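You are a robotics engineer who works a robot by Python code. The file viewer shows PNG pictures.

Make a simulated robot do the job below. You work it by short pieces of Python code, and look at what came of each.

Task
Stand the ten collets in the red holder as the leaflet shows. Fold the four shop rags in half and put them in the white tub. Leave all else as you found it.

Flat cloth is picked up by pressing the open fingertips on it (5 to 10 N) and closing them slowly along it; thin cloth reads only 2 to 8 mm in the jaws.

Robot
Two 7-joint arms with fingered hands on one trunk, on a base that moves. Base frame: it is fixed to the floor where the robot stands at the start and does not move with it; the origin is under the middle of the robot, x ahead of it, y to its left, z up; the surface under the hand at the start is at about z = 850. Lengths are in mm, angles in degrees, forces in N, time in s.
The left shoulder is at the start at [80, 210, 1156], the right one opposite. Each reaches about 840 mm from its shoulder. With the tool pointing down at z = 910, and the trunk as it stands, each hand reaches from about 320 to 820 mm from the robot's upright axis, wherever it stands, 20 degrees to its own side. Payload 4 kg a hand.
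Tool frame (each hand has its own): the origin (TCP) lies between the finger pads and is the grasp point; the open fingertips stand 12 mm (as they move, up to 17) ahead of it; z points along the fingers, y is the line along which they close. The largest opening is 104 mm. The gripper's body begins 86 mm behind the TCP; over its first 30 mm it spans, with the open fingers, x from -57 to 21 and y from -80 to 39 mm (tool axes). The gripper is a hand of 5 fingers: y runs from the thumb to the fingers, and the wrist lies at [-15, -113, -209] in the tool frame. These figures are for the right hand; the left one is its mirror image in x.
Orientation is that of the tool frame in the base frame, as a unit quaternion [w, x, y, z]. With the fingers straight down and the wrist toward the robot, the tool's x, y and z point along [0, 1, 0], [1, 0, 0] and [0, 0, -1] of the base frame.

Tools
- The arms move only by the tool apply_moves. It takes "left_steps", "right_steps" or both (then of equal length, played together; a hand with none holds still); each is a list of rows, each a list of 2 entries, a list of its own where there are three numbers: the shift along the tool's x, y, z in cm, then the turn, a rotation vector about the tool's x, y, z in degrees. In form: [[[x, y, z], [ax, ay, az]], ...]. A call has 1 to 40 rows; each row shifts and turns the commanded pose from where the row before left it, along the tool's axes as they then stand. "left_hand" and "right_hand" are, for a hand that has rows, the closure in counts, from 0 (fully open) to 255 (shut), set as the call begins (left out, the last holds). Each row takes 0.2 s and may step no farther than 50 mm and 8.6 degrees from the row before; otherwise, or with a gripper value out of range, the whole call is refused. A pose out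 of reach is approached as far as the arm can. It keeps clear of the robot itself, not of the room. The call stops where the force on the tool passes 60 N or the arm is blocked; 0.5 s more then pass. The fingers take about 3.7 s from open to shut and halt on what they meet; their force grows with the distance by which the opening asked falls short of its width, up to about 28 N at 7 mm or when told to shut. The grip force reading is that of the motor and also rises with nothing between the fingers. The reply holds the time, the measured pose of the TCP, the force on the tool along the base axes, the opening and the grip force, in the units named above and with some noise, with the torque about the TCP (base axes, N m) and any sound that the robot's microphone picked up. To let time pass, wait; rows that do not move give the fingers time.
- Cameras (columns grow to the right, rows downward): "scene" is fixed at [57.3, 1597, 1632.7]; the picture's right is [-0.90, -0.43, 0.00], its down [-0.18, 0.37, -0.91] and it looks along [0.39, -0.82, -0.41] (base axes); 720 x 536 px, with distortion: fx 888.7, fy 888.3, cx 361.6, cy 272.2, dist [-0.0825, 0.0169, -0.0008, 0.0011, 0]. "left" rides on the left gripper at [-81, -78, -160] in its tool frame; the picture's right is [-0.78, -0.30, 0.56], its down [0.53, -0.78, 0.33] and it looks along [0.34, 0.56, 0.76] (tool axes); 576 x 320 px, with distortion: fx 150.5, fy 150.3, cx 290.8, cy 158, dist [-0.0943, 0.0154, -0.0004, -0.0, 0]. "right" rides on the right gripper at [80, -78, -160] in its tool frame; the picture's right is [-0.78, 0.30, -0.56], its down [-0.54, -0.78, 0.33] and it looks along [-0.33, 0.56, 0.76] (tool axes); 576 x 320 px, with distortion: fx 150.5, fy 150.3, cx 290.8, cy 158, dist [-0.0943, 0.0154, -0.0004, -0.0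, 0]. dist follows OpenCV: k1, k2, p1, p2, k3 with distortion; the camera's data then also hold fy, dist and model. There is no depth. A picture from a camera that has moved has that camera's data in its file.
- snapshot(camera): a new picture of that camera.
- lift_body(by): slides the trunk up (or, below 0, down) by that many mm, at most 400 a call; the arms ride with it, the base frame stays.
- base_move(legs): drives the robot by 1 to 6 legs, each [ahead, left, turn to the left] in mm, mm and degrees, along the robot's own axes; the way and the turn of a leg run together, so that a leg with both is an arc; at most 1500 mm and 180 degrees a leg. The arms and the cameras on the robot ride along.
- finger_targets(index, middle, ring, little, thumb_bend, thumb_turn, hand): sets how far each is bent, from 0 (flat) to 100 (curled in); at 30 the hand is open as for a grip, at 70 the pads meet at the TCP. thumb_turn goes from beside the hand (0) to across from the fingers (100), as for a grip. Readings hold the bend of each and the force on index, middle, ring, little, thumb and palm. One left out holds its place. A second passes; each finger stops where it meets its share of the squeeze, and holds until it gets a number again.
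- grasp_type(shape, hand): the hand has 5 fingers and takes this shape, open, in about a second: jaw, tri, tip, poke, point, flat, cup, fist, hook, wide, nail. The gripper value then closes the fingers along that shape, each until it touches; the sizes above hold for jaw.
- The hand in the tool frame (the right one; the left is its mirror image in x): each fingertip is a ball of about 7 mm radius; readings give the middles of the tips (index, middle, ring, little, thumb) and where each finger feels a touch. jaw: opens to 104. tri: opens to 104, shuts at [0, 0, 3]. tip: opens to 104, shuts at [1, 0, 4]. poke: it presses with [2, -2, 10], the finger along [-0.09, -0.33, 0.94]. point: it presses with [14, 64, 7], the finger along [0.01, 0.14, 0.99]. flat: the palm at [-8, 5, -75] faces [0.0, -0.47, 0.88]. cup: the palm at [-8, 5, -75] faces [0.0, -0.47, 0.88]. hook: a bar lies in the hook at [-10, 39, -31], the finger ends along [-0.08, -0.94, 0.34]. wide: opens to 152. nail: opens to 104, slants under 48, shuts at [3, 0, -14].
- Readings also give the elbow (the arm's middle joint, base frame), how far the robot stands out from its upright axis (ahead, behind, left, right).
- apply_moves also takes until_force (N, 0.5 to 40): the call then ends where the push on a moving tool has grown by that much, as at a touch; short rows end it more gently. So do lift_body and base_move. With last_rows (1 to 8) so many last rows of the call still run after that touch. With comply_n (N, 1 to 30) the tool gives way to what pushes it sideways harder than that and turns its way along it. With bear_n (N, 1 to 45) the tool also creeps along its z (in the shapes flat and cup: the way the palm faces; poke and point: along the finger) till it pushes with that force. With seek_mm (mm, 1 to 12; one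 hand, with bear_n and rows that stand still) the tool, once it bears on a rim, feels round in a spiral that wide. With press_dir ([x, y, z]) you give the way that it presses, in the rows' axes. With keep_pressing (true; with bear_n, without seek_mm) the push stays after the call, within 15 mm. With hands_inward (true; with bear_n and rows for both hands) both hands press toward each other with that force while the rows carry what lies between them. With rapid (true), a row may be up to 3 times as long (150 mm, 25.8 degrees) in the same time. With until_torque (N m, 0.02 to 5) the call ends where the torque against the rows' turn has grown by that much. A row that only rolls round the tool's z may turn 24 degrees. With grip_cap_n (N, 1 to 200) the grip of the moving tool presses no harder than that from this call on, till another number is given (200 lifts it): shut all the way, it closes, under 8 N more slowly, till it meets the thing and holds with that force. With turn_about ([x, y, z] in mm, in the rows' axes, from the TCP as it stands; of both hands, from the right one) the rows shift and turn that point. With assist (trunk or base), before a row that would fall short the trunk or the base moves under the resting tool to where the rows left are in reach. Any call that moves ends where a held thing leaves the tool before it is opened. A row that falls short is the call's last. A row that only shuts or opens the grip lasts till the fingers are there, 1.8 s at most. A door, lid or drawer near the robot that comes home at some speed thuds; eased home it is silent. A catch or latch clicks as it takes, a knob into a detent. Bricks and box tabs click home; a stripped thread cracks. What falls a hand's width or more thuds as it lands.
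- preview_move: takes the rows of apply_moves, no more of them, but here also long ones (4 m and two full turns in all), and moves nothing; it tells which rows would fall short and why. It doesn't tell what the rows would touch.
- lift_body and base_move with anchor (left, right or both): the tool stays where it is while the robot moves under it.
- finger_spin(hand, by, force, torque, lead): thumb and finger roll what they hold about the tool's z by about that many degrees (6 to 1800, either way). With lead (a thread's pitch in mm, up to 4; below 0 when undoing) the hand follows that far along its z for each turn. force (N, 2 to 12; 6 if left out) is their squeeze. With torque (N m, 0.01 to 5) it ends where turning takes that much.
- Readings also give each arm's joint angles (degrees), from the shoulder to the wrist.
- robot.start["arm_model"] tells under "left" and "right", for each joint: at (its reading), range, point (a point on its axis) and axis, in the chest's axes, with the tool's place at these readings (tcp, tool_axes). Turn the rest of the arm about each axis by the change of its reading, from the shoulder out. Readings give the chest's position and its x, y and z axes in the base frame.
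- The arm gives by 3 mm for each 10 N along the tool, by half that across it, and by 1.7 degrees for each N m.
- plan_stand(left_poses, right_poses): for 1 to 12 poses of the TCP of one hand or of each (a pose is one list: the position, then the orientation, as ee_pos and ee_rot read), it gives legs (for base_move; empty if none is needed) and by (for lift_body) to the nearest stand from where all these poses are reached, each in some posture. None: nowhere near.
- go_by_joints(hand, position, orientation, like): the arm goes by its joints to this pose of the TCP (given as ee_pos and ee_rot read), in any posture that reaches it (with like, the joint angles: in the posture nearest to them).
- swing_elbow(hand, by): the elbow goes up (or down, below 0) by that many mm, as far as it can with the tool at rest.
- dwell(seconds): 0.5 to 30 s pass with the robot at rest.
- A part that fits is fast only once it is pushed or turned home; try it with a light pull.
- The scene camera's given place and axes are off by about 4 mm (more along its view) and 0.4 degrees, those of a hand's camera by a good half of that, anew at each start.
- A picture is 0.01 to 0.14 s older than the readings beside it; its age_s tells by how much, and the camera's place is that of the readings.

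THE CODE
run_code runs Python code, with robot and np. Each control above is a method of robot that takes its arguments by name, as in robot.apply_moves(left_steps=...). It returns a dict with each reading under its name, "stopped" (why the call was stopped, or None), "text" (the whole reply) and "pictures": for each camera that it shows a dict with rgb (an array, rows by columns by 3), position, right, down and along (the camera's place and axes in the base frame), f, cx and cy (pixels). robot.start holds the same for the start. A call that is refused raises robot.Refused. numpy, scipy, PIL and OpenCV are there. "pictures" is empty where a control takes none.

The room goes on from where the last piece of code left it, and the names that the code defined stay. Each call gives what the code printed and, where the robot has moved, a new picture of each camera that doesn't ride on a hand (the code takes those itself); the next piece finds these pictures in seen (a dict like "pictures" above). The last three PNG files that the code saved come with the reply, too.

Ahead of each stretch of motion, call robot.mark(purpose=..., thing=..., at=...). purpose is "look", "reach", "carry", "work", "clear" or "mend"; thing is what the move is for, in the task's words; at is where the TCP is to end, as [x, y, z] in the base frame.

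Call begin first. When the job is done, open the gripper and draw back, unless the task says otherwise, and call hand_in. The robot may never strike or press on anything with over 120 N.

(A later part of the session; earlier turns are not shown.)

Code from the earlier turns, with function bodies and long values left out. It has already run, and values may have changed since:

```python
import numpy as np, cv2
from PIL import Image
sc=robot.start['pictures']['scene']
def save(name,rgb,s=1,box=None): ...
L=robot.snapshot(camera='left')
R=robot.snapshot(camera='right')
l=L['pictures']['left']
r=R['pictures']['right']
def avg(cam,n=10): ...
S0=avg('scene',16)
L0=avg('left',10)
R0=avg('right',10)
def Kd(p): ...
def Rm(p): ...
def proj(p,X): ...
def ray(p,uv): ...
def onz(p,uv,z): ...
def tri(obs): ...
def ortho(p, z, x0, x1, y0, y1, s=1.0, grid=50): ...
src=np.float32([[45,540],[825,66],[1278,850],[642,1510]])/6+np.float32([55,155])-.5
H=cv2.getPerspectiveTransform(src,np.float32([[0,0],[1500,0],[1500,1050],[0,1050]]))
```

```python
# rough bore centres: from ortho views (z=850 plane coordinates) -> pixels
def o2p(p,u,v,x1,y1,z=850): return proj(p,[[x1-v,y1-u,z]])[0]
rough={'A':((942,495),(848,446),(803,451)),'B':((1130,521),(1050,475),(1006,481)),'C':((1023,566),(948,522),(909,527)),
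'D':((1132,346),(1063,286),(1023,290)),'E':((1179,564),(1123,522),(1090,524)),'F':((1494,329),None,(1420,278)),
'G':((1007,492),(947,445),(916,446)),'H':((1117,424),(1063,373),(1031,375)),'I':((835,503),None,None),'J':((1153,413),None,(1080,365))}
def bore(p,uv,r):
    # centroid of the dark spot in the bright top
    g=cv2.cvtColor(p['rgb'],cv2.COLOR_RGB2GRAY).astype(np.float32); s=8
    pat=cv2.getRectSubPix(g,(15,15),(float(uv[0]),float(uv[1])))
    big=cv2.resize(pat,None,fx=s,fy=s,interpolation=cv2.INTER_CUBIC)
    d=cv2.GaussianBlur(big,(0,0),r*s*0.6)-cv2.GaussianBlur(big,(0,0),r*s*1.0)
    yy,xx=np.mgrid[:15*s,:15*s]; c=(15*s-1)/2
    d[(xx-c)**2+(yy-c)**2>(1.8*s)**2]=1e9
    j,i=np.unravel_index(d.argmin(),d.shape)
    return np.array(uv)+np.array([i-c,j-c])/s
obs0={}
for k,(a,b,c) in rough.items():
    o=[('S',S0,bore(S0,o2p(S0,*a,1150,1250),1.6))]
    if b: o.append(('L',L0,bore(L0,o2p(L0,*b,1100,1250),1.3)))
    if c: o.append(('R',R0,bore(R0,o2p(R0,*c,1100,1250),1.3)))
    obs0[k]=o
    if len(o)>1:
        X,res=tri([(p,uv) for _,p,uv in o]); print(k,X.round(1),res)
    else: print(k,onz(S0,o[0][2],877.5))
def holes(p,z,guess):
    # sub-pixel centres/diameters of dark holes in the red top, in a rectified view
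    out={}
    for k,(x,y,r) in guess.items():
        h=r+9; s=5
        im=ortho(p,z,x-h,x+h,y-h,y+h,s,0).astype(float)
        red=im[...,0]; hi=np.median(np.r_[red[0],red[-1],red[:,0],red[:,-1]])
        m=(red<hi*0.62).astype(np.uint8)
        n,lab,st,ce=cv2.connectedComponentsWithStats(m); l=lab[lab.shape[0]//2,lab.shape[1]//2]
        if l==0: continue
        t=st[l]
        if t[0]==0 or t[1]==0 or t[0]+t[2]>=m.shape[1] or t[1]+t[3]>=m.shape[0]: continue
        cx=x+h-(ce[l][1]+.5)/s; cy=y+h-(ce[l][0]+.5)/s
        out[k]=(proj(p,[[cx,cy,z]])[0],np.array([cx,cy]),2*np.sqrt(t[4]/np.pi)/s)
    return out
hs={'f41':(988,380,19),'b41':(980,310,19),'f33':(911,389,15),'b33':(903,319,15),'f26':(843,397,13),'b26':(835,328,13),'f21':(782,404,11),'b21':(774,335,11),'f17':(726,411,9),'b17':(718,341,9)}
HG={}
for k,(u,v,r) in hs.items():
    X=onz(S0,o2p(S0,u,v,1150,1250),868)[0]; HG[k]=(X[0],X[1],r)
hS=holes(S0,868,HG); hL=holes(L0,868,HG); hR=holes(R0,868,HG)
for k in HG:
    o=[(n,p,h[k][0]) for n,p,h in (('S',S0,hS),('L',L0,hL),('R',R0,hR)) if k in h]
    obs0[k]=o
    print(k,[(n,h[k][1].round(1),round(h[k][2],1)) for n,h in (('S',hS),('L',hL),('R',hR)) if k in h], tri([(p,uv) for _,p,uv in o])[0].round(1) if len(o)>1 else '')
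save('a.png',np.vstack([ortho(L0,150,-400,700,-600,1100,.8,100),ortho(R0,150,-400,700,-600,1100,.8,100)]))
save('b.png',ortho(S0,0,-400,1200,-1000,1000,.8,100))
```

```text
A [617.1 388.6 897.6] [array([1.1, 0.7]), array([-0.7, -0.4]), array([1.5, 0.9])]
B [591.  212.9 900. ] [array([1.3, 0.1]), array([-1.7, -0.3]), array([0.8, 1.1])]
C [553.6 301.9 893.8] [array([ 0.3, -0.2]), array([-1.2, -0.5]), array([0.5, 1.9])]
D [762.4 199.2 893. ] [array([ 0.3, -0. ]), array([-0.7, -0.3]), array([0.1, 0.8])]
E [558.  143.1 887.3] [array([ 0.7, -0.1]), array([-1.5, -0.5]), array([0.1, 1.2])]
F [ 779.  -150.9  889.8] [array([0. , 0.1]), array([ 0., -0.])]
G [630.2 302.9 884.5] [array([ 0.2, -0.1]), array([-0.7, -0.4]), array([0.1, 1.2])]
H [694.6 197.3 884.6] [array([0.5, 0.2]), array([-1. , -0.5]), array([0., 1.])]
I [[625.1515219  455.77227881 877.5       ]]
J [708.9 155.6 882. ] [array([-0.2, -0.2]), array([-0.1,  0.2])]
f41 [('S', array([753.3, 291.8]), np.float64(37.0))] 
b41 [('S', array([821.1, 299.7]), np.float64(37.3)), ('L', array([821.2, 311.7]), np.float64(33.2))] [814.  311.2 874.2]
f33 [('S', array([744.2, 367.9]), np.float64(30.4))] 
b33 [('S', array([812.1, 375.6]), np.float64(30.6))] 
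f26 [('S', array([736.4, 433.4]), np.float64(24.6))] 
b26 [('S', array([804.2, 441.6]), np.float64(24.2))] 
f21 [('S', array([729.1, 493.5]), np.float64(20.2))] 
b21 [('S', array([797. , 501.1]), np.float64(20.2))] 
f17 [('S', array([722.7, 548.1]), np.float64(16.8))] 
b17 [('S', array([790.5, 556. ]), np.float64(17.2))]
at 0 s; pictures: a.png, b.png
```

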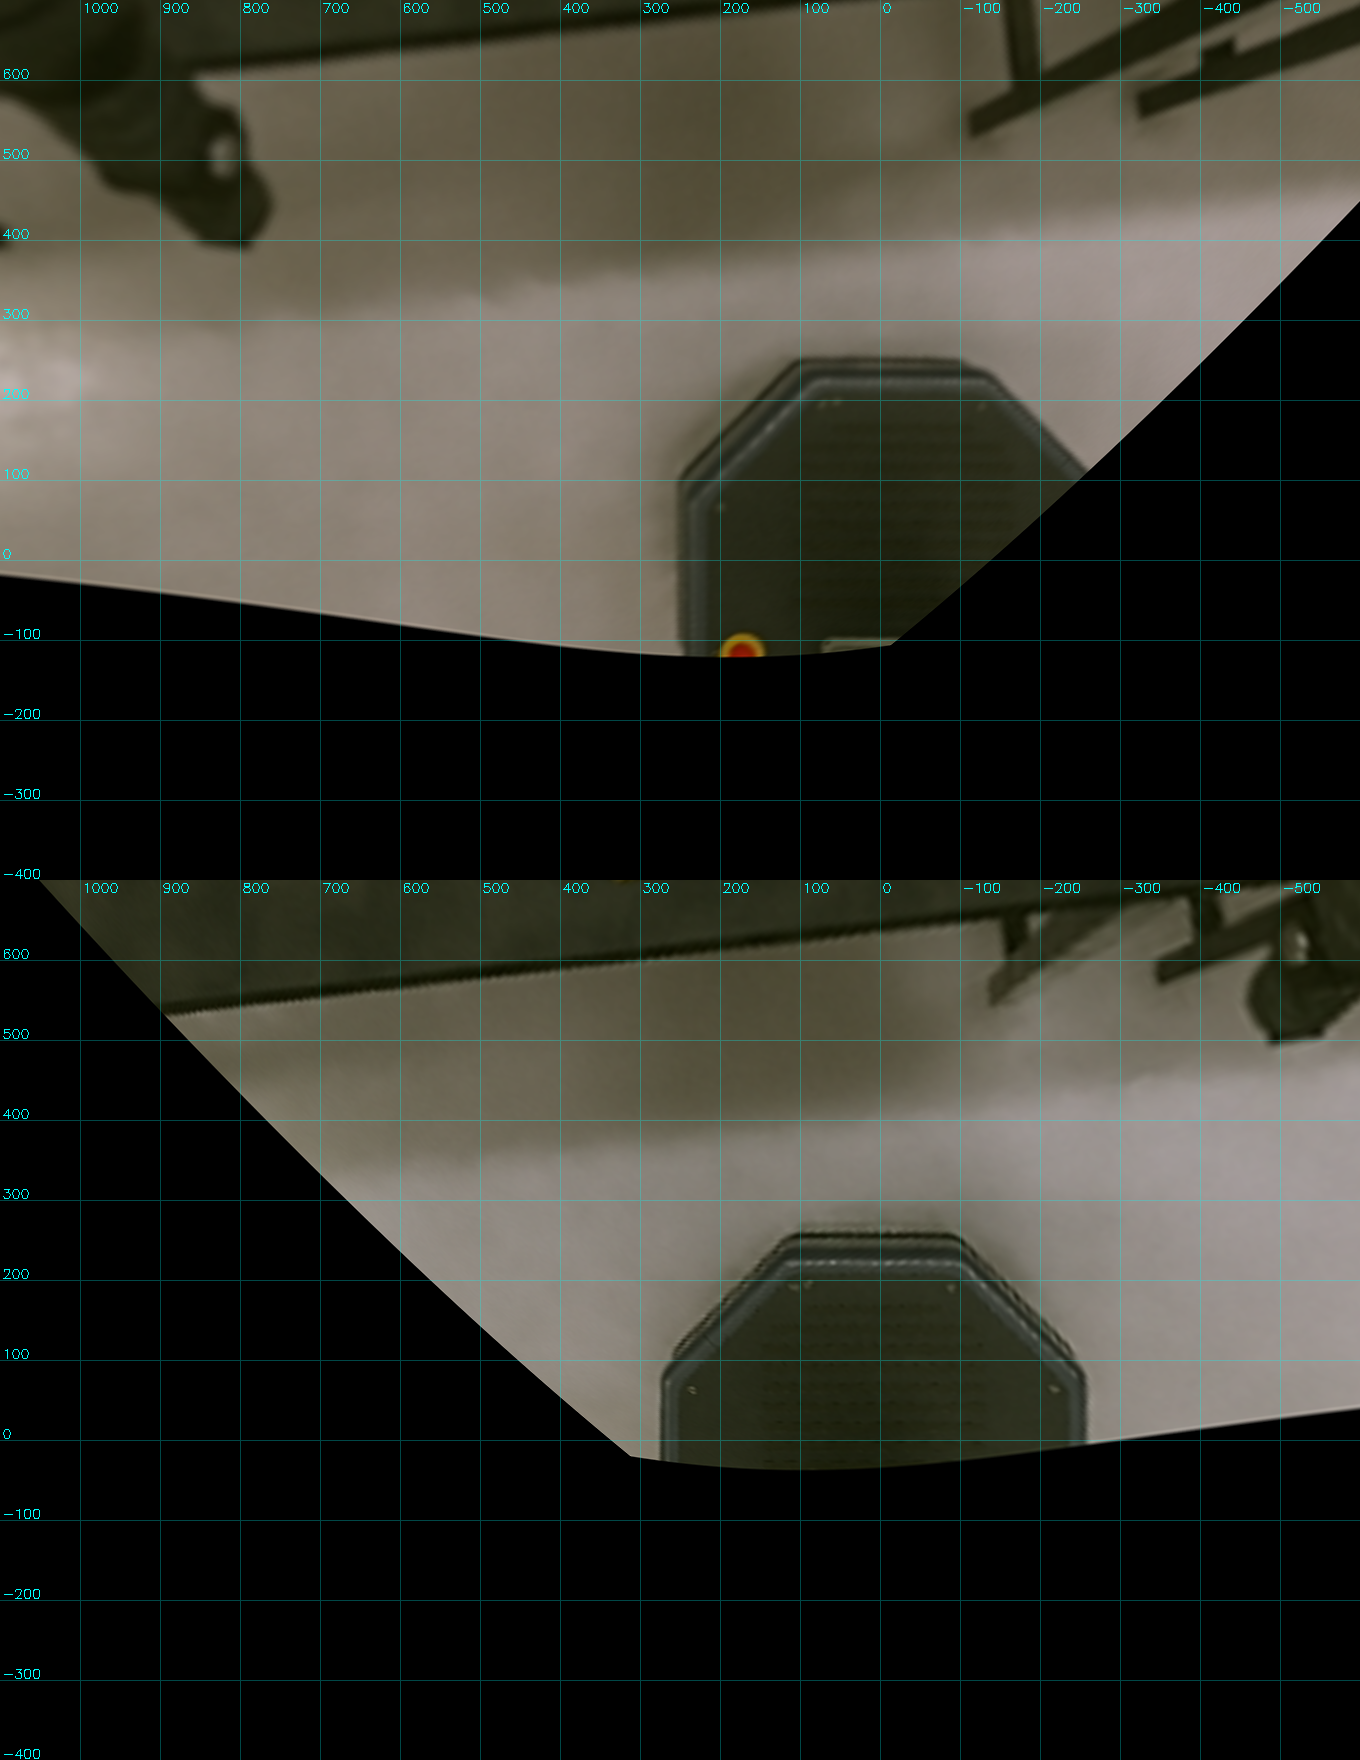

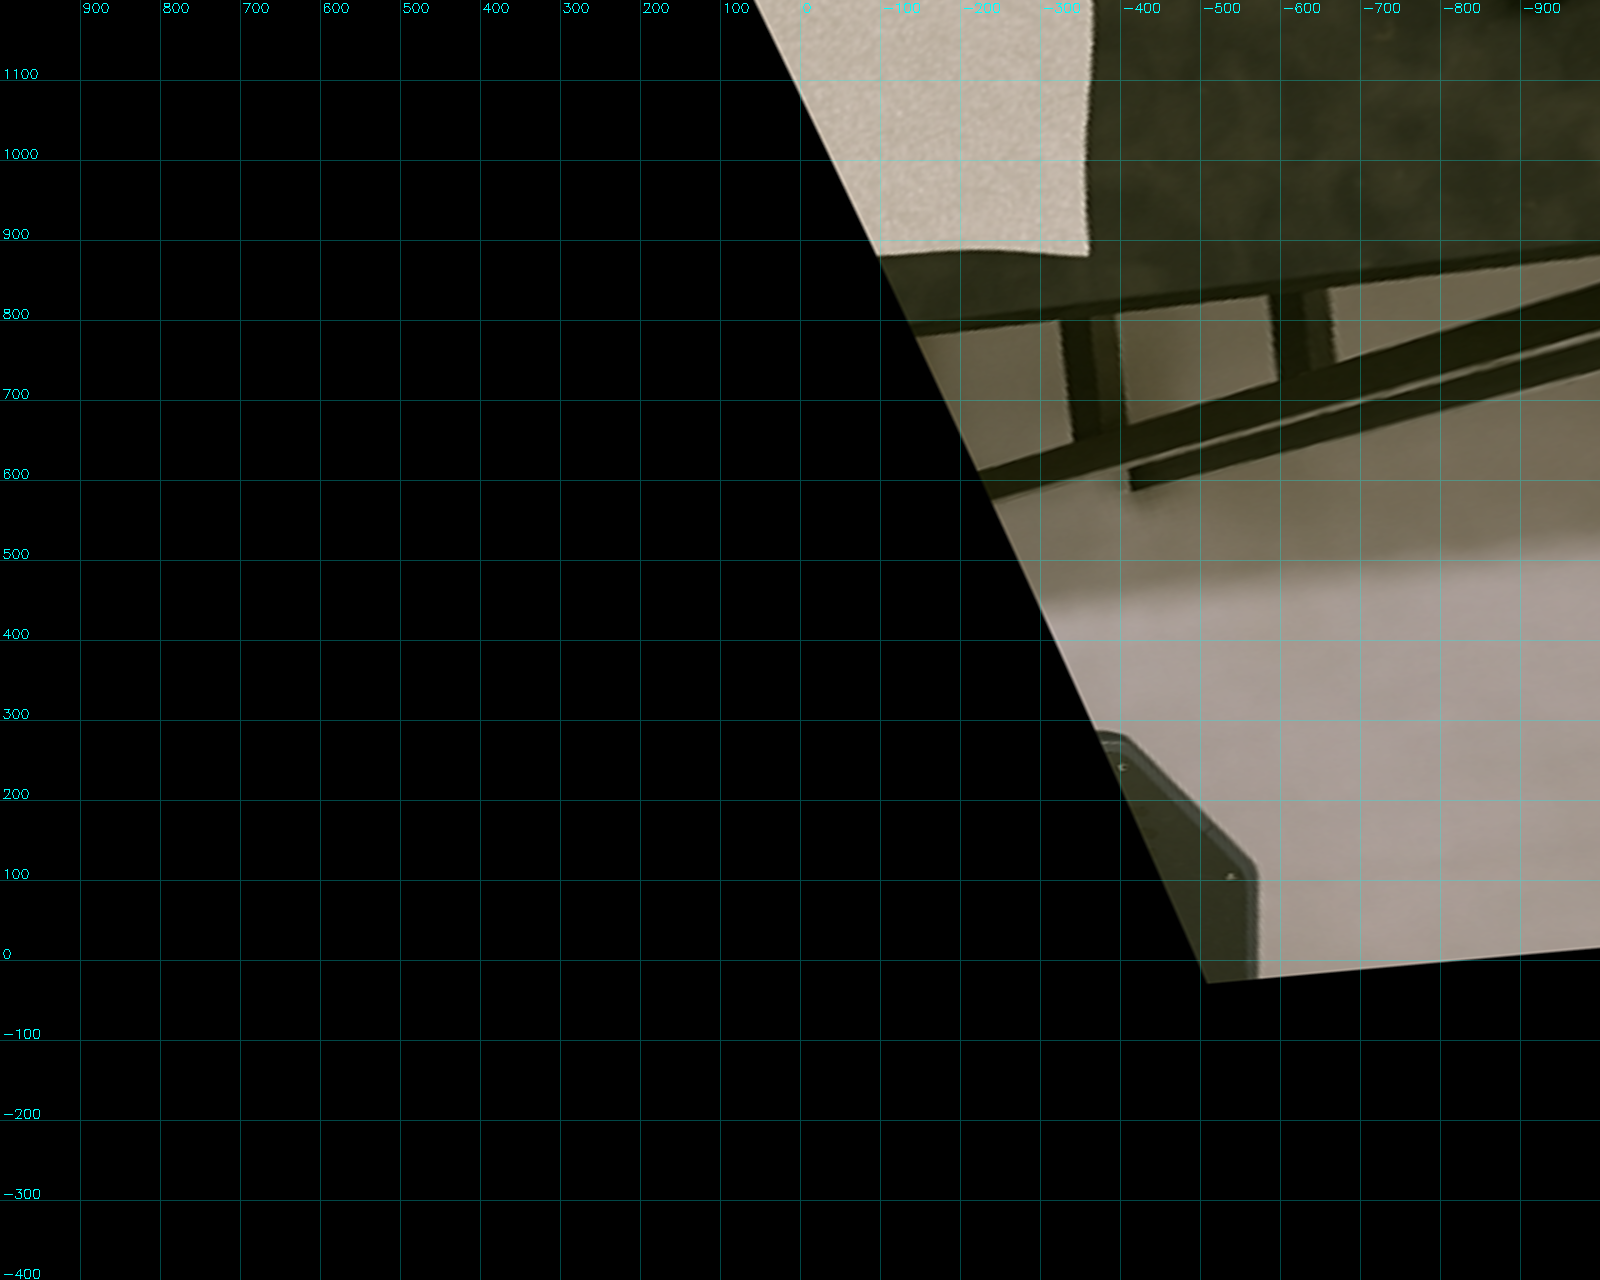

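```python
from scipy.spatial.transform import Rotation as Ro, Slerp
from scipy.optimize import least_squares
AM=robot.start['arm_model']
def q2R(q): return Ro.from_quat([q[1],q[2],q[3],q[0]]).as_matrix()
def R2q(R):
    q=Ro.from_matrix(R).as_quat(); return [float(q[3]),float(q[0]),float(q[1]),float(q[2])]
RD=np.array([[0,1,0],[1,0,0],[0,0,-1.]]).T
def Rt(yaw=0,pitch=0,roll=0):
    # yaw about base z; pitch>0: fingers point forward; roll>0: fingers point to the left
    return Ro.from_euler('z',yaw,degrees=True).as_matrix()@Ro.from_euler('y',-pitch,degrees=True).as_matrix()@Ro.from_euler('x',roll,degrees=True).as_matrix()@RD
def fk(h,q):
    m=AM[h]; R=np.eye(3); t=np.zeros(3); pts=[]
    for i in range(7):
        a=np.array(m['axis'][i]); p=np.array(m['point'][i]); Ri=Ro.from_rotvec(a/np.linalg.norm(a)*np.radians(q[i]-m['at'][i])).as_matrix()
        pts.append(R@p+t); t=R@(p-Ri@p)+t; R=R@Ri
    return R@np.array(m['tcp'])+t,R@np.array(m['tool_axes']).T,pts
def ik(h,P,R,stand,q0=None):
    x,y,th,z=stand; C=Ro.from_euler('z',th,degrees=True).as_matrix()
    Pc=C.T@(np.array(P,float)-[x,y,z]); Rc=C.T@R; m=AM[h]; lo,hi=np.array(m['range']).T
    q0=np.array(m['at'] if q0 is None else q0,float)
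    def f(q):
        p,r,_=fk(h,q); return np.r_[p-Pc,Ro.from_matrix(r@Rc.T).as_rotvec()*300,(q-q0)*0.01]
    s=least_squares(f,np.clip(q0,lo+2.1,hi-2.1),bounds=(lo+2,hi-2))
    pts=fk(h,s.x)[2]
    return s.x,np.linalg.norm(s.fun[:6]),C@pts[3]+[x,y,z]
st=(205,20,6.5,1156)
for nm,P,yaw in [('A',(617,389,888),0),('B',(591,213,888),-20),('C',(554,302,884),-10),('D',(762,199,884),-20),('E',(558,143,880),-20),('F',(779,-151,880),-35),('I',(625,456,875),10),('f41',(745,303,890),-15),('b41',(814,311,890),-25),('b17',(785,565,880),10),('f17',(716,558,880),10)]:
    q,e,el=ik('left',P,Rt(yaw),st); print(nm,q.round(0),round(e,1),el.round(0))
for P in [(665,-110,865),(1000,-80,880),(1000,-80,1050)]:
    for pit in (0,25):
        q,e,el=ik('right',P,Rt(0,pit),(230,-30,6.5,1156)); print(P,pit,q.round(0),round(e,1),el.round(0))
# tub rim corners
print(tri([(S0,np.array([190+640/5,215+280/5])),(R0,np.array([553,133])/2.5),(L0,np.array([818,165])/2.5)]))
print(tri([(S0,np.array([885,515])/2.4),(R0,np.array([775,290])/2.5)]))
print(tri([(S0,np.array([582,482])/2.4),(R0,np.array([796,178])/2.5)]))
print(onz(R0,np.array([645,48])/2.5,915))
print('leaflet',onz(S0,np.array([[642,1510],[1278,850]])/6+[55,155],853), tri([(S0,np.array([825,66])/6+[55,155]),(L0,np.array([643,14])/2.5)]))
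```

```text
A [ 84.  55. -79. 112.  52. -74.  12.] 0.0 [236. 479. 982.]
B [ 67.  54. -88. 125.  45. -77.  24.] 0.0 [307. 474. 980.]
C [ 92.  54. -93. 129.  50. -74.  16.] 0.0 [201. 475. 984.]
D [ 38.  63. -74.  87.  52. -67.  16.] 0.0 [ 435.  435. 1017.]
E [ 55.  51. -95. 131.  31. -84.  41.] 0.0 [353. 452. 970.]
F [-20.  75. -72.  45.  52. -57.  25.] 0.0 [ 543.  185. 1072.]
I [ 86.  55. -77. 104.  49. -72.  12.] 0.0 [230. 477. 979.]
f41 [ 52.  62. -72.  89.  57. -68.   7.] 0.0 [ 379.  470. 1012.]
b41 [ 40.  67. -66.  66.  68. -65. -15.] 0.0 [ 434.  446. 1033.]
b17 [ 54.  70. -63.  49.  63. -59.  -9.] 0.0 [ 382.  487. 1047.]
f17 [ 68.  65. -66.  69.  60. -64.  -5.] 0.0 [ 314.  498. 1021.]
(665, -110, 865) 0 [-86.  52.  92. 122. -41. -74. -24.] 0.0 [300.   5. 973.]
(665, -110, 865) 25 [-59. -15.  24. 127. -36. -67.  45.] 0.0 [ 284. -315.  871.]
(1000, -80, 880) 0 [-18.  76.  59.  26. -59. -54.   4.] 0.0 [ 586.  -94. 1076.]
(1000, -80, 880) 25 [-35.  60.  63.  55. -41. -30. -11.] 0.0 [512. -51. 999.]
(1000, -80, 1050) 0 [-17.  94.  56.  22. -62. -69.   4.] 0.0 [ 601.  -99. 1166.]
(1000, -80, 1050) 25 [-35.  77.  57.  60. -49. -49. -13.] 0.0 [ 538.  -29. 1078.]
(array([813.97404418, 185.09017252, 909.16762603]), [array([1.2, 1.7]), array([-0.6,  2.2]), array([-2. , -2.3])])
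(array([ 857.303804  , -143.61606928,  911.93995333]), [array([0.2, 0.4]), array([ 0.2, -0.2])])
(array([1174.74014506, -105.29681975,  910.28772104]), [array([0. , 0.1]), array([ 0.1, -0.1])])
[[1133.04430323  225.38194255  915.        ]]
leaflet [[858.65662445 645.90348794 853.        ]
 [911.47212868 223.29079003 853.        ]] (array([1055.6495852 ,  245.0662038 , 1113.16793417]), [array([0. , 0.5]), array([-0.1, -0.3])])
at 0 s; pictures: none, as the robot has not moved
```

```python
ST={}
def upd(r,show=True,hs=('left',)):
    global ST
    ST.update({k:v for k,v in r.items() if k not in('pictures',)})
    if show:
        s='t=%s stop=%s'%(r.get('t'),r.get('stopped'))
        for h in hs:
            if h+'_ee_pos' in r: s+=' | %s p=%s F=%s gap=%s gf=%s ff=%s'%(h,r[h+'_ee_pos'],r[h+'_force'],r[h+'_finger_gap'],r[h+'_finger_force'],r.get(h+'_finger forces'))
        print(s)
        for ln in r['text'].split('\n'):
            k=ln.split(':')[0]
            if k not in r and ln.strip() and not ln.startswith('at '): print('   >',ln)
    return r
upd(robot.start,False)
robot.mark(purpose='reach',thing='first 41 mm collet',at=[573,427,1072])
r=upd(robot.base_move(legs=[[200,8,6.3]]),hs=('left','right'))
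r=upd(robot.grasp_type(shape='tri',hand='left'))
print(r['text'])
L1=avg('left',6); R1=avg('right',6); ST1=dict(ST)
save('l.png',L1['rgb'],2.5); save('r.png',R1['rgb'],2.5)
```

```text
t=2.3 stop=None | left p=[571.9, 425.6, 1072.2] F=[-0.7, 2.0, 2.1] gap=103.7 gf=0.0 ff=[0.0, 0.1, 0.1, 0.0, 0.0, 0.0] | right p=[702.1, 2.9, 1070.0] F=[0.4, -0.5, 0.6] gap=103.7 gf=0.1 ff=[0.0, 0.1, 0.1, 0.1, 0.1, 0.0]
t=3.2 stop=None | left p=[572.1, 425.7, 1072.1] F=[-0.3, 1.3, 2.4] gap=102.2 gf=0.1 ff=[0.0, 0.0, 0.0, 0.0, 0.1, 0.1]
t: 3.2
left_ee_pos: [572.1, 425.7, 1072.1]
left_ee_rot: [0.0, 0.667, 0.745, -0.001]
left_force: [-0.3, 1.3, 2.4]
left_moment: [-0.15, 0.04, 0.03]
left_finger_gap: 102.2
left_finger_force: 0.1
left_shape: tri
left_bend: [31.0, 30.0, 94.0, 93.0, 30.0, 97.0]
left_finger forces: [0.0, 0.0, 0.0, 0.0, 0.1, 0.1]
left_fingertips: [[-8.5, 57.3, 3.9], [8.2, 58.1, 3.6], [25.4, -7.7, -52.9], [36.1, -9.1, -57.0], [0.0, -60.0, 1.2]]
left_joint angles: [80.7, 79.0, -49.8, 111.6, 77.5, -97.4, 21.1]
left_elbow: [253.0, 529.0, 1086.0]
right_ee_pos: [702.4, 3.0, 1069.9]
right_ee_rot: [0.0, 0.666, 0.746, -0.001]
right_force: [-0.4, -0.2, -0.1]
right_moment: [-0.02, 0.07, 0.18]
right_finger_gap: 103.7
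right_finger_force: 0.0
right_shape: jaw
right_bend: [30.0, 30.0, 30.0, 30.0, 30.0, 97.0]
right_finger forces: [0.1, 0.0, 0.1, 0.0, 0.0, 0.1]
right_fingertips: [[6.6, 57.8, 2.5], [-11.0, 59.1, 4.3], [-27.6, 58.0, 0.2], [-42.6, 57.1, -18.6], [0.0, -58.9, 2.2]]
right_joint angles: [-61.8, 79.1, 51.3, 101.2, -65.3, -97.3, -25.6]
right_elbow: [395.0, 97.0, 1087.0]
trunk travel left (down, up): [-531.0, 309.0]
robot x, y, heading: [201.4, 20.3, 6.3]
stands out: [580.0, 270.0, 570.0, 300.0]
chest position: [199.9, 21.4, 1156.1]
chest axes: [[0.9937, 0.112, -0.0021], [-0.112, 0.9937, -0.0017], [0.0019, 0.002, 1.0]]
at 3 s; pictures: scene, l.png, r.png
```

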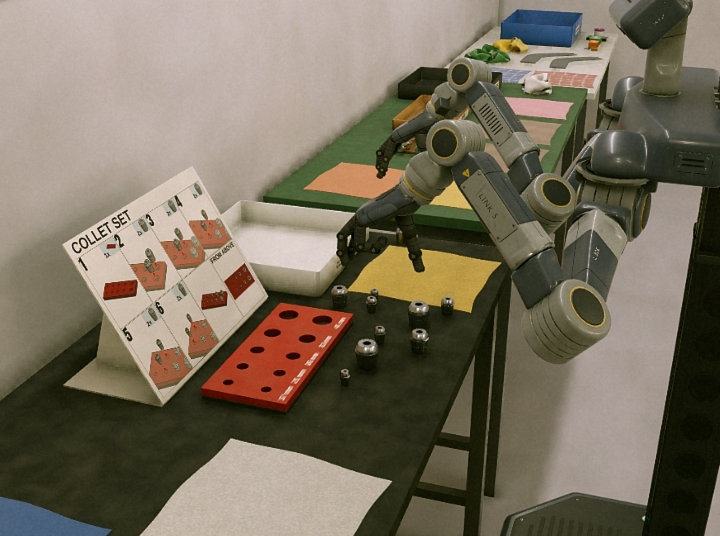

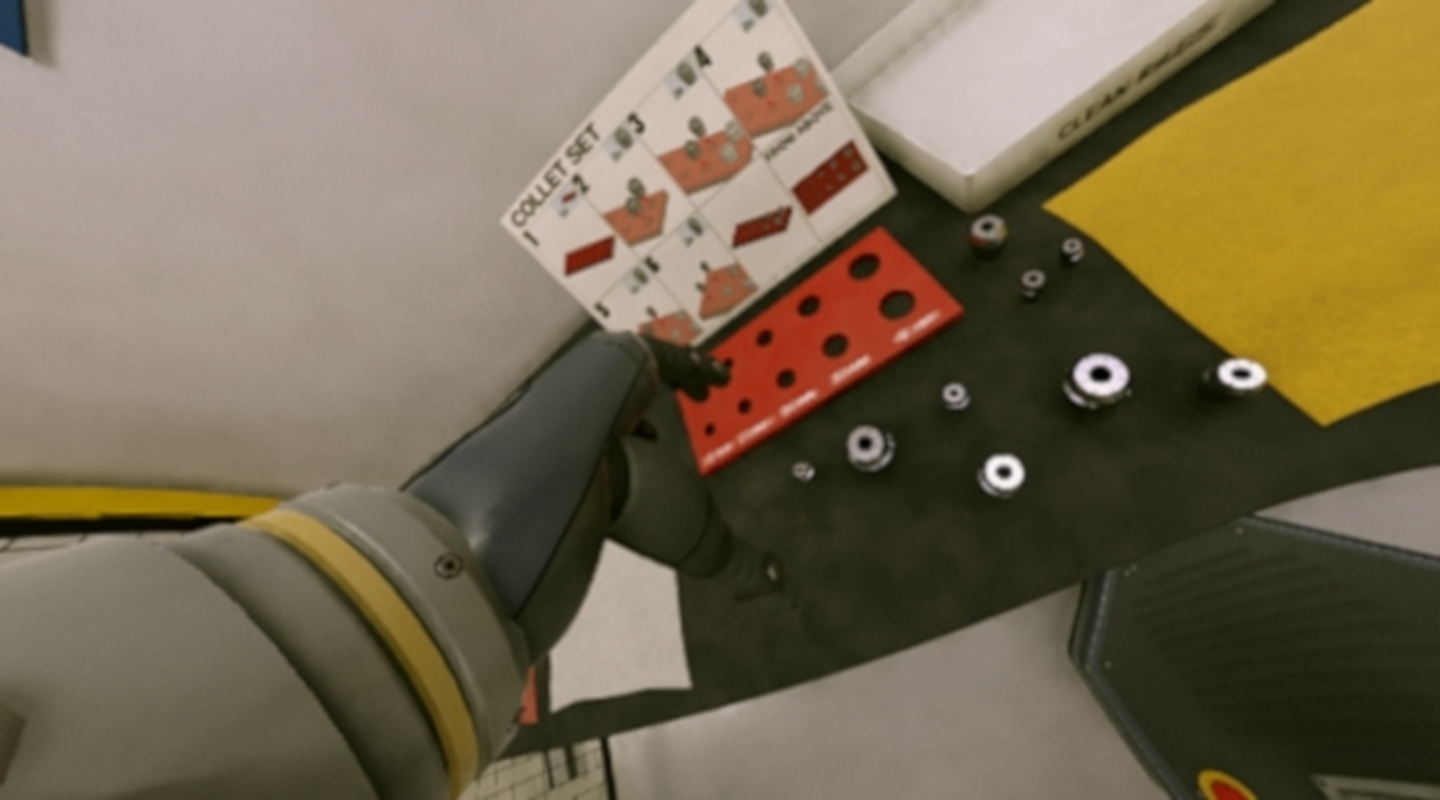

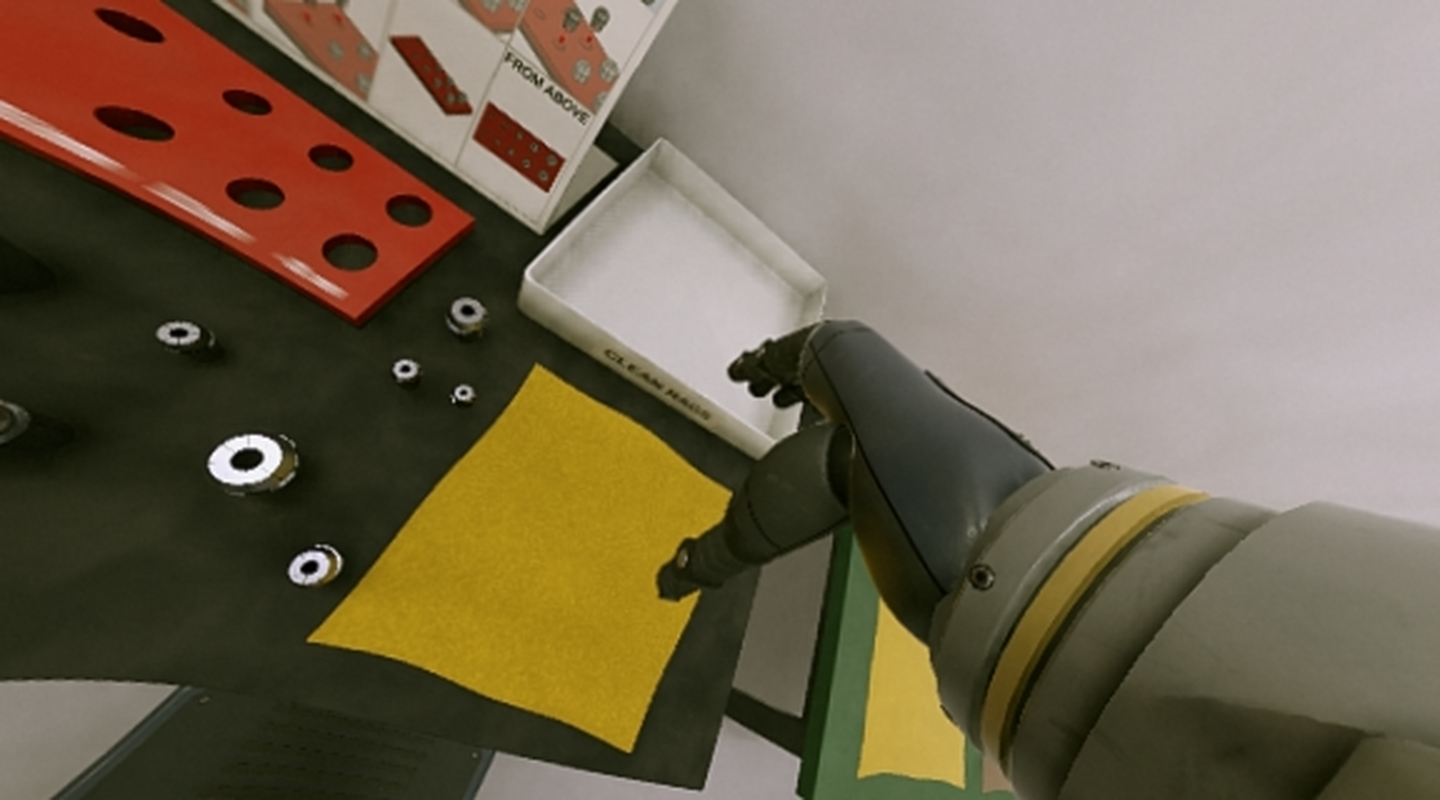

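```python
from scipy.ndimage import map_coordinates, gaussian_filter
DIM={41:46,33:40,26:34,21:31.5,17:27.5}
CS=dict(A=41,B=41,C=33,D=33,E=26,F=26,G=21,H=21,I=17,J=17)
HD={41:37,33:30.4,26:24.5,21:20.2,17:16.9}
PT={'A':[617,389,899],'B':[591,213,899],'C':[553.6,302,893],'D':[762.4,199,893],'E':[558,143,887],'F':[779,-151,887],'G':[630,303,884.5],'H':[694.6,197,884.5],'I':[622,460,881],'J':[709,155.6,881]}
for k in HG:
    X=onz(S0,hS[k][0],873)[0]; PT[k]=X
PT={k:np.array(v,float) for k,v in PT.items()}
CAL={'scene':np.zeros(6),'left':np.zeros(6),'right':np.zeros(6)}
def cor(p,c,e=None):
    R=Rm(p); q=dict(p)
    c=np.array(c)+(0 if e is None else e)
    q['position']=p['position']+R.T@c[:3]
    R2=Ro.from_rotvec(np.radians(c[3:])).as_matrix()@R
    q['right'],q['down'],q['along']=R2; return q
def samp(p,img,P):
    uv=proj(p,P); return map_coordinates(img,[uv[:,1],uv[:,0]],order=3,mode='nearest',prefilter=False),uv
from scipy.ndimage import spline_filter
def chan(p,which):
    key='_'+which
    if key not in p:
        a=p['rgb'].astype(float)
        g=a.mean(2) if which=='g' else (a[...,0]-0.0*a[...,1])
        p[key]=spline_filter(g,3)
    return p[key]
def fit_hole(p,X,d,search=8):
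    img=chan(p,'r'); ang=np.linspace(0,2*np.pi,36,endpoint=False); U=np.stack([np.cos(ang),np.sin(ang),0*ang],1)
    uv=proj(p,X+U*(d/2+5)); H,W=img.shape
    if uv.min()<2 or uv[:,0].max()>W-3 or uv[:,1].max()>H-3: return None
    best=None
    for dx in np.arange(-search,search+.1,1.5):
        for dy in np.arange(-search,search+.1,1.5):
            c=X+[dx,dy,0]; s=np.mean(samp(p,img,c+U*(d/2+2.5))[0])-np.mean(samp(p,img,c+U*(d/2-2.5))[0])
            if best is None or s>best[0]: best=(s,c)
    c=best[1]; rr=np.linspace(d/2-6,d/2+6,49)
    for it in range(2):
        E=[]
        for u in U:
            v=samp(p,img,c+rr[:,None]*u)[0]; lo=v[:8].mean(); hi=v[-8:].mean()
            if hi-lo<35: continue
            w=np.clip((v-lo)/(hi-lo),0,1); E.append(c[:2]+u[:2]*(rr[-1]-(w.sum()-.5)*(rr[1]-rr[0])))
        if len(E)<28: return None
        E=np.array(E); s=least_squares(lambda a:np.linalg.norm(E-a[:2],axis=1)-a[2],[c[0],c[1],d/2],loss='soft_l1',f_scale=.4)
        c=np.array([s.x[0],s.x[1],X[2]])
    return c,2*s.x[2],np.std(s.fun)
def fit_top(p,X,d,search=8):
    img=chan(p,'g'); ang=np.linspace(0,2*np.pi,20,endpoint=False); U=np.stack([np.cos(ang),np.sin(ang),0*ang],1)
    uv=proj(p,X+U*(d/2)); H,W=img.shape
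    if uv.min()<2 or uv[:,0].max()>W-3 or uv[:,1].max()>H-3: return None
    def sc(c):
        o=samp(p,img,c+U*d*0.27)[0]; i=samp(p,img,c+U*d*0.09)[0]
        return np.mean(np.sqrt(np.clip(o,1,255)))-np.mean(np.sqrt(np.clip(i,1,255)))
    c=np.array(X,float)
    for st,n in ((1.,int(search)),(.25,4),(.08,3)):
        g=[(sc(c+[i*st,j*st,0]),i,j) for i in range(-n,n+1) for j in range(-n,n+1)]
        s,i,j=max(g); c=c+[i*st,j*st,0]
    return c,s
FR=[]
def addframe(p,cam,keys,search=8,verbose=True):
    q=cor(p,CAL[cam]); ob={}; msg=[]
    for k in keys:
        if k in CS:
            f=fit_top(q,PT[k],CS[k],search)
            if f and f[1]>0.8: ob[k]=proj(q,f[0])[0]; msg.append('%s%s s%.1f'%(k,(f[0]-PT[k])[:2].round(1),f[1]))
        else:
            f=fit_hole(q,PT[k],HD[int(k[1:])],search)
            if f and f[2]<0.9: ob[k]=proj(q,f[0])[0]; msg.append('%s%s d%.1f'%(k,(f[0]-PT[k])[:2].round(1),f[1]))
    if verbose: print(cam,'; '.join(msg))
    FR.append(dict(p=p,cam=cam,ob=ob))
HK=list(HG)
addframe(S0,'scene',list(PT))
addframe(L0,'left',list('ABCDEGH')+['f41','b41','f33','b33','f26','b26'])
addframe(R0,'right',list('ABCDEFGHJ')+['f41','b41','f33','b33'])
addframe(L1,'left',list('ABCDEGHIJ')+[k for k in HK if k not in('b17','b21')])
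addframe(R1,'right',list('BDEGHJ')+['f41','b41','f33','b33','f26','b26'])
def BA(verbose=True):
    global ZT,ZH
    keys=list(PT); cams=['scene','left','right']; nf=len(FR)
    def unpack(x):
        cal={c:x[6*i:6*i+6] for i,c in enumerate(cams)}; zt,zh=x[18:20]
        P={k:np.array([x[20+2*i],x[21+2*i],zt+DIM[CS[k]] if k in CS else zh]) for i,k in enumerate(keys)}
        return cal,P,x[20+2*len(keys):].reshape(-1,6)
    def f(x):
        cal,P,E=unpack(x); out=[cal['scene']/[4,4,7,.4,.4,.4],cal['left']/[2,2,2,.22,.22,.22],cal['right']/[2,2,2,.22,.22,.22],(E/[.5,.5,.5,.08,.08,.08]).ravel()]
        for fr,e in zip(FR,E):
            if not fr['ob']: continue
            q=cor(fr['p'],cal[fr['cam']],e); ks=list(fr['ob'])
            out.append(((proj(q,[P[k] for k in ks])-np.array([fr['ob'][k] for k in ks]))/0.25).ravel())
        out.append(np.array([(P[k]-PT[k])[:2]/100 for k in keys]).ravel())
        return np.concatenate(out)
    x0=np.r_[CAL['scene'],CAL['left'],CAL['right'],PT['A'][2]-46,PT['f41'][2],np.array([PT[k][:2] for k in keys]).ravel(),np.zeros(6*nf)]
    s=least_squares(f,x0,loss='soft_l1',f_scale=2)
    cal,P,E=unpack(s.x); CAL.update(cal); PT.update(P); ZT,ZH=s.x[18:20]
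    if verbose:
        print({c:v.round(2) for c,v in cal.items()},'ZT',ZT.round(1),'ZH',ZH.round(1))
        print({k:v[:2].round(1).tolist() for k,v in P.items()})
        for fr,e in zip(FR,E):
            q=cor(fr['p'],cal[fr['cam']],e); res={k:np.linalg.norm(proj(q,P[k])[0]-v) for k,v in fr['ob'].items()}
            print(fr['cam'],e.round(2),'rms %.2f'%np.sqrt(np.mean(np.square(list(res.values())))),{k:round(float(v),1) for k,v in res.items() if v>.6})
BA()
```

```text
scene A[-0.2 -0.8] s10.5; B[ 1.5 -1.6] s9.1; C[ 1.4 -0.6] s9.0; D[1.2 0.5] s8.4; E[1.6 0.3] s6.9; F[ 3.2 -6.3] s3.5; G[0.8 0.1] s6.5; H[1.2 0. ] s6.3; I[0.7 1.1] s4.4; J[-0.2 -1.1] s3.5; f41[ 0.1 -0.1] d36.8; b41[ 0.  -0.1] d36.9; f33[ 0.1 -0.2] d30.2; b33[ 0.  -0.1] d30.3; f26[ 0. -0.] d24.3; b26[-0.  -0.1] d24.2; f21[ 0. -0.] d20.0; b21[ 0. -0.] d20.1; f17[ 0. -0.] d16.7; b17[ 0. -0.] d17.0
left A[-3.9 -2.4] s3.4; B[-2.9 -2.8] s5.3; C[-2.6 -2. ] s3.8; D[-2.9 -0.7] s1.9; E[-2.9 -1.3] s3.2; G[-2.9 -1.2] s0.8; H[-3.2 -0.8] s0.9; f41[-2.1  2.7] d35.8; b41[-2.1  2.5] d36.0; f33[-1.9  2.7] d29.2; b33[-2.   2.8] d29.2; f26[-1.8  3.7] d23.2; b26[-0.6  3.7] d23.4
right B[2.8 0.2] s10.4; C[2.8 1.8] s9.8; D[2.7 2.3] s6.3; E[2.5 1.5] s9.1; F[ 2.9 -1.6] s2.7; G[2.8 2. ] s6.3; H[2.5 2.6] s5.0; J[1.5 0.8] s2.8; f41[2.5 7.7] d36.8; b41[2.9 8. ] d36.7; f33[2.9 7.8] d30.2; b33[3.2 8.3] d29.8
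left A[-3.3 -1.8] s7.3; B[-2.2 -2.6] s10.9; C[-2.3 -1.6] s7.8; D[-2.6 -0.7] s4.4; E[-2.4 -0.7] s7.4; G[-2.2 -1. ] s3.1; H[-2.6 -0.5] s2.7; I[-8.7  7. ] s0.9; J[-3.8 -2. ] s1.6; f41[-3.6  2.6] d36.0; b41[-3.1  2.6] d36.1; f33[-3.   2.5] d29.2; b33[-2.3  2.8] d29.1; f26[-3.   2.9] d23.4; b26[-2.1  3. ] d23.2; f21[-2.4  2.8] d18.8; f17[-2.2  3.5] d15.4
right B[1.9 1.5] s12.4; D[3.2 2.8] s9.8; E[3.5 2.3] s12.9; G[3.1 2.2] s10.1; H[2.9 2.8] s9.2; J[1.3 1.4] s6.9; f41[1.3 7.5] d37.2; b41[1.5 7.8] d36.9; f33[1.7 7.4] d30.3; b33[1.9 8. ] d30.2; f26[1.8 7.9] d24.6; b26[2.2 8. ] d24.5
{'scene': array([ 1.76, -2.54, -6.88,  0.12,  0.02, -0.01]), 'left': array([-1.42, -0.6 ,  2.68,  0.02, -0.11,  0.09]), 'right': array([ 0.32,  2.65, -0.73,  0.09, -0.01,  0.15])} ZT 852.0 ZH 873.8
{'A': [615.3, 388.2], 'B': [590.2, 211.7], 'C': [553.1, 301.6], 'D': [762.2, 199.6], 'E': [557.9, 142.8], 'F': [779.9, -155.2], 'G': [629.6, 302.9], 'H': [694.2, 197.5], 'I': [618.3, 466.8], 'J': [707.5, 154.5], 'f41': [745.9, 304.2], 'b41': [813.1, 312.2], 'f33': [737.2, 379.2], 'b33': [804.4, 387.3], 'f26': [729.5, 444.3], 'b26': [796.8, 452.5], 'f21': [722.3, 503.7], 'b21': [789.6, 511.8], 'f17': [716.0, 558.0], 'b17': [783.3, 566.2]}
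scene [ 0.03 -0.04 -0.03  0.    0.   -0.  ] rms 0.48 {'I': 2.1}
left [-0.16 -0.04  0.14 -0.    0.01  0.01] rms 0.13 {}
right [-0.05 -0.07 -0.03  0.01 -0.03 -0.01] rms 0.15 {}
left [ 0.08  0.01 -0.    0.01 -0.02  0.  ] rms 0.35 {'I': 1.4}
right [ 0.07  0.21 -0.01  0.    0.02  0.03] rms 0.23 {'B': 0.7}
at 3 s; pictures: none, as the robot has not moved
```

```python
FR[3]['ob'].pop('I',None); BA(False); print(PT['I'])
Sc=cor(S0,CAL['scene'])
tiles=[]
for k in 'ACEGI':
    X=PT[k]; d=Sc['position']-X; d[2]=0; d/=np.linalg.norm(d); side=np.cross([0,0,1],d)
    s=6; a=np.arange(-28,28,1/s); zz=np.arange(60,-15,-1/s)
    A_,Z_=np.meshgrid(a,zz); P=np.array([X[0],X[1],ZT])+A_[...,None]*side+Z_[...,None]*np.array([0,0,1])
    uv=proj(Sc,P.reshape(-1,3)).astype(np.float32).reshape(*A_.shape,2)
    im=cv2.remap(S0['rgb'],uv[...,0],uv[...,1],cv2.INTER_CUBIC); im=np.ascontiguousarray((255*(im/255.)**.55).astype(np.uint8))
    for z in range(0,55,5):
        v=int((60-z)*s); cv2.line(im,(0,v),(30,v),(0,255,255),1); cv2.putText(im,str(z),(2,v-2),0,.45,(0,255,255),1)
    tiles.append(im)
save('a.png',np.hstack(tiles))
save('b.png',(255*(S0['rgb']/255.)**.55).astype(np.uint8),10,(195,370,310,420))
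```

```text
[621.78097147 460.69830239 879.52783283]
at 3 s; pictures: a.png, b.png
```

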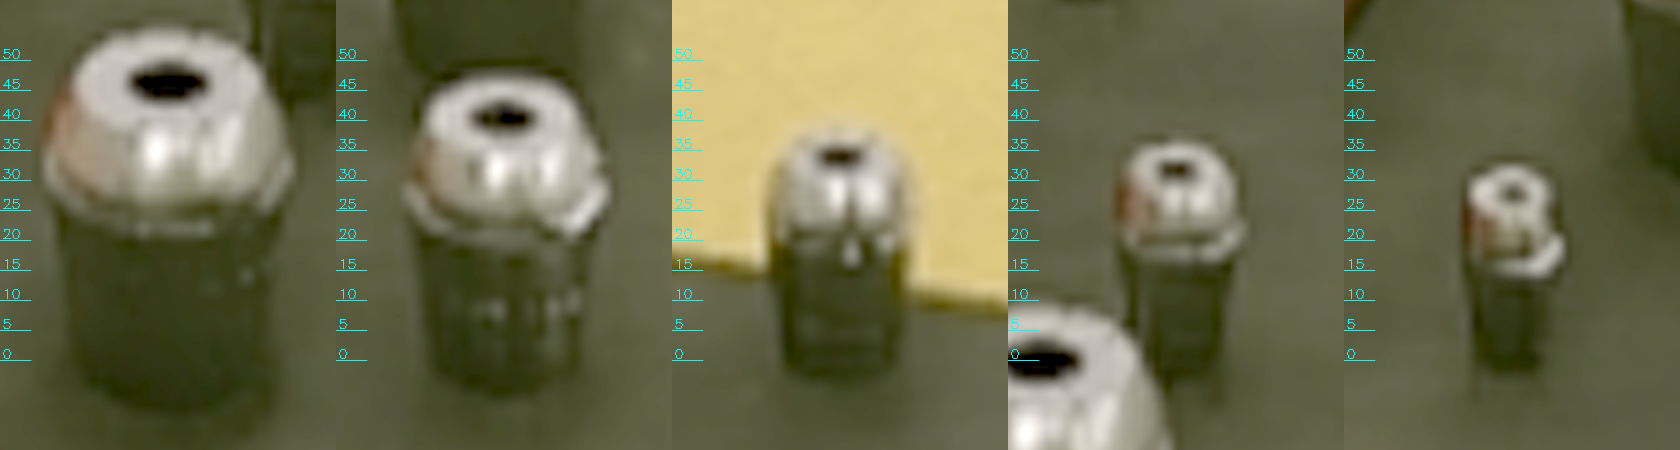

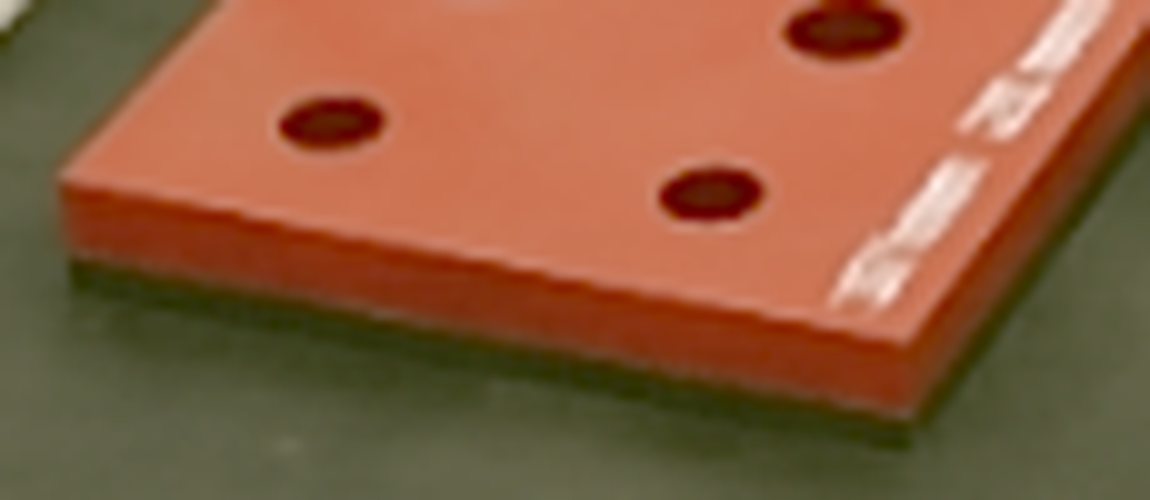

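```python
def pose(h): return np.array(ST[h+'_ee_pos'],float),q2R(ST[h+'_ee_rot'])
def curve(pts,blend):
    pts=[np.array(p,float) for p in pts]; out=[pts[0]]
    for i in range(1,len(pts)-1):
        a,b,c=pts[i-1:i+2]; la,lc=np.linalg.norm(a-b),np.linalg.norm(c-b)
        if la<1e-6 or lc<1e-6: continue
        ra=min(blend,la*(0.5 if i>1 else 0.7)); rc=min(blend,lc*(0.5 if i<len(pts)-2 else 0.7))
        p0=b+(a-b)/la*ra; p1=b+(c-b)/lc*rc
        for t in np.linspace(0,1,14): out.append((1-t)**2*p0+2*t*(1-t)*b+t*t*p1)
    out.append(pts[-1]); out=np.array(out); s=np.r_[0,np.cumsum(np.linalg.norm(np.diff(out,axis=0),axis=1))]
    return out,s
def prof(n):
    v=np.ones(n)
    if n>=4: v[0]=.5; v[-1]=.4; v[-2]=.8
    return np.cumsum(v)/v.sum()
def nrows(h,wps,R1,step,blend=50):
    p0,R0_=pose(h); c,s=curve([p0]+list(wps),blend)
    ang=0 if R1 is None else np.degrees(Ro.from_matrix(R1@R0_.T).magnitude())
    n=1
    while np.diff(np.r_[0,prof(n)]).max()*max(s[-1]/step,ang/6.5)>1: n+=1
    return n
def poses(h,wps,R1,n,blend=50,rspan=(0,1)):
    p0,R0_=pose(h); c,s=curve([p0]+list(wps),blend); u=prof(n)
    P=np.stack([np.interp(u*s[-1],s,c[:,i]) for i in range(3)],1)
    if R1 is None: R1=R0_
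    Rs=Slerp([0,1],Ro.from_matrix([R0_,R1]))(np.clip((u-rspan[0])/(rspan[1]-rspan[0]),0,1)).as_matrix()
    return list(zip(P,Rs))
def torows(h,ps):
    p,R=pose(h); rows=[]
    for P,Rn in ps:
        rows.append([[round(float(v),4) for v in R.T@(P-p)/10],[round(float(v),4) for v in Ro.from_matrix(R.T@Rn).as_rotvec(degrees=True)]]); p,R=P,Rn
    return rows
Z=[[0,0,0],[0,0,0]]
def go(left=None,right=None,step=40,blend=50,hold=0,nmin=1,show=True,rspan=(0,1),**kw):
    spec={h:v for h,v in (('left',left),('right',right)) if v is not None}
    n=max([nmin]+[nrows(h,v[0],v[1],step,blend) for h,v in spec.items()])
    a={h+'_steps':torows(h,poses(h,v[0],v[1],n,blend,rspan))+[Z]*hold for h,v in spec.items()}
    return upd(robot.apply_moves(**a,**kw),show,tuple(spec))
def tipsB(h):
    p,R=pose(h); return p+np.array(ST[h+'_fingertips'])@R.T
def ypr(h):
    e=Ro.from_matrix(pose(h)[1]@RD.T).as_euler('xyz',degrees=True); return np.array([e[2],-e[1],e[0]]).round(1)
A=PT['A']
robot.mark(purpose='reach',thing='first 41 mm collet',at=[A[0],A[1],ZT+36])
r=go(left=([[A[0],A[1],985],[A[0],A[1],930]],Rt(-15)),right=([[600,-330,1060]],Rt(-10)),left_hand=100)
print(ST['left_fingertips'],ypr('left'),ST['left_elbow'],ST['right_elbow'],ST['chest position'])
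L2=avg('left',5); save('l.png',L2['rgb'],2.5)
addframe(L2,'left',list('ABCDGHIJ')+['f41','b41','f33','b33'],4)
```

```text
t=6.7 stop=None | left p=[614.5, 387.3, 930.7] F=[0.2, -0.5, 2.4] gap=63.4 gf=0.1 ff=[0.0, 0.0, 0.0, 0.1, 0.1, 0.0] | right p=[599.0, -331.8, 1060.8] F=[0.5, 0.8, 0.1] gap=103.7 gf=0.0 ff=[0.1, 0.0, 0.1, 0.0, 0.0, 0.0]
[[-9.0, 38.8, 4.5], [9.2, 39.1, 3.9], [25.2, -7.3, -54.7], [37.6, -8.6, -61.7], [0.0, -39.9, 2.6]] [-14.7   0.   -0.2] [251.0, 490.0, 994.0] [555.0, -39.0, 1230.0] [200.1, 20.2, 1156.1]
left A[-0.7 -0.4] s8.6; B[0.2 0.9] s13.0; C[-0.1  0.5] s10.5; D[-1.6  1.1] s4.7; G[-0.7  0.6] s4.5; H[-0.8  0.9] s3.5; J[-0.9  1.1] s1.5; f41[-1.2  0.4] d35.9; b41[-0.9  0.4] d35.7
at 7 s; pictures: scene, l.png
```

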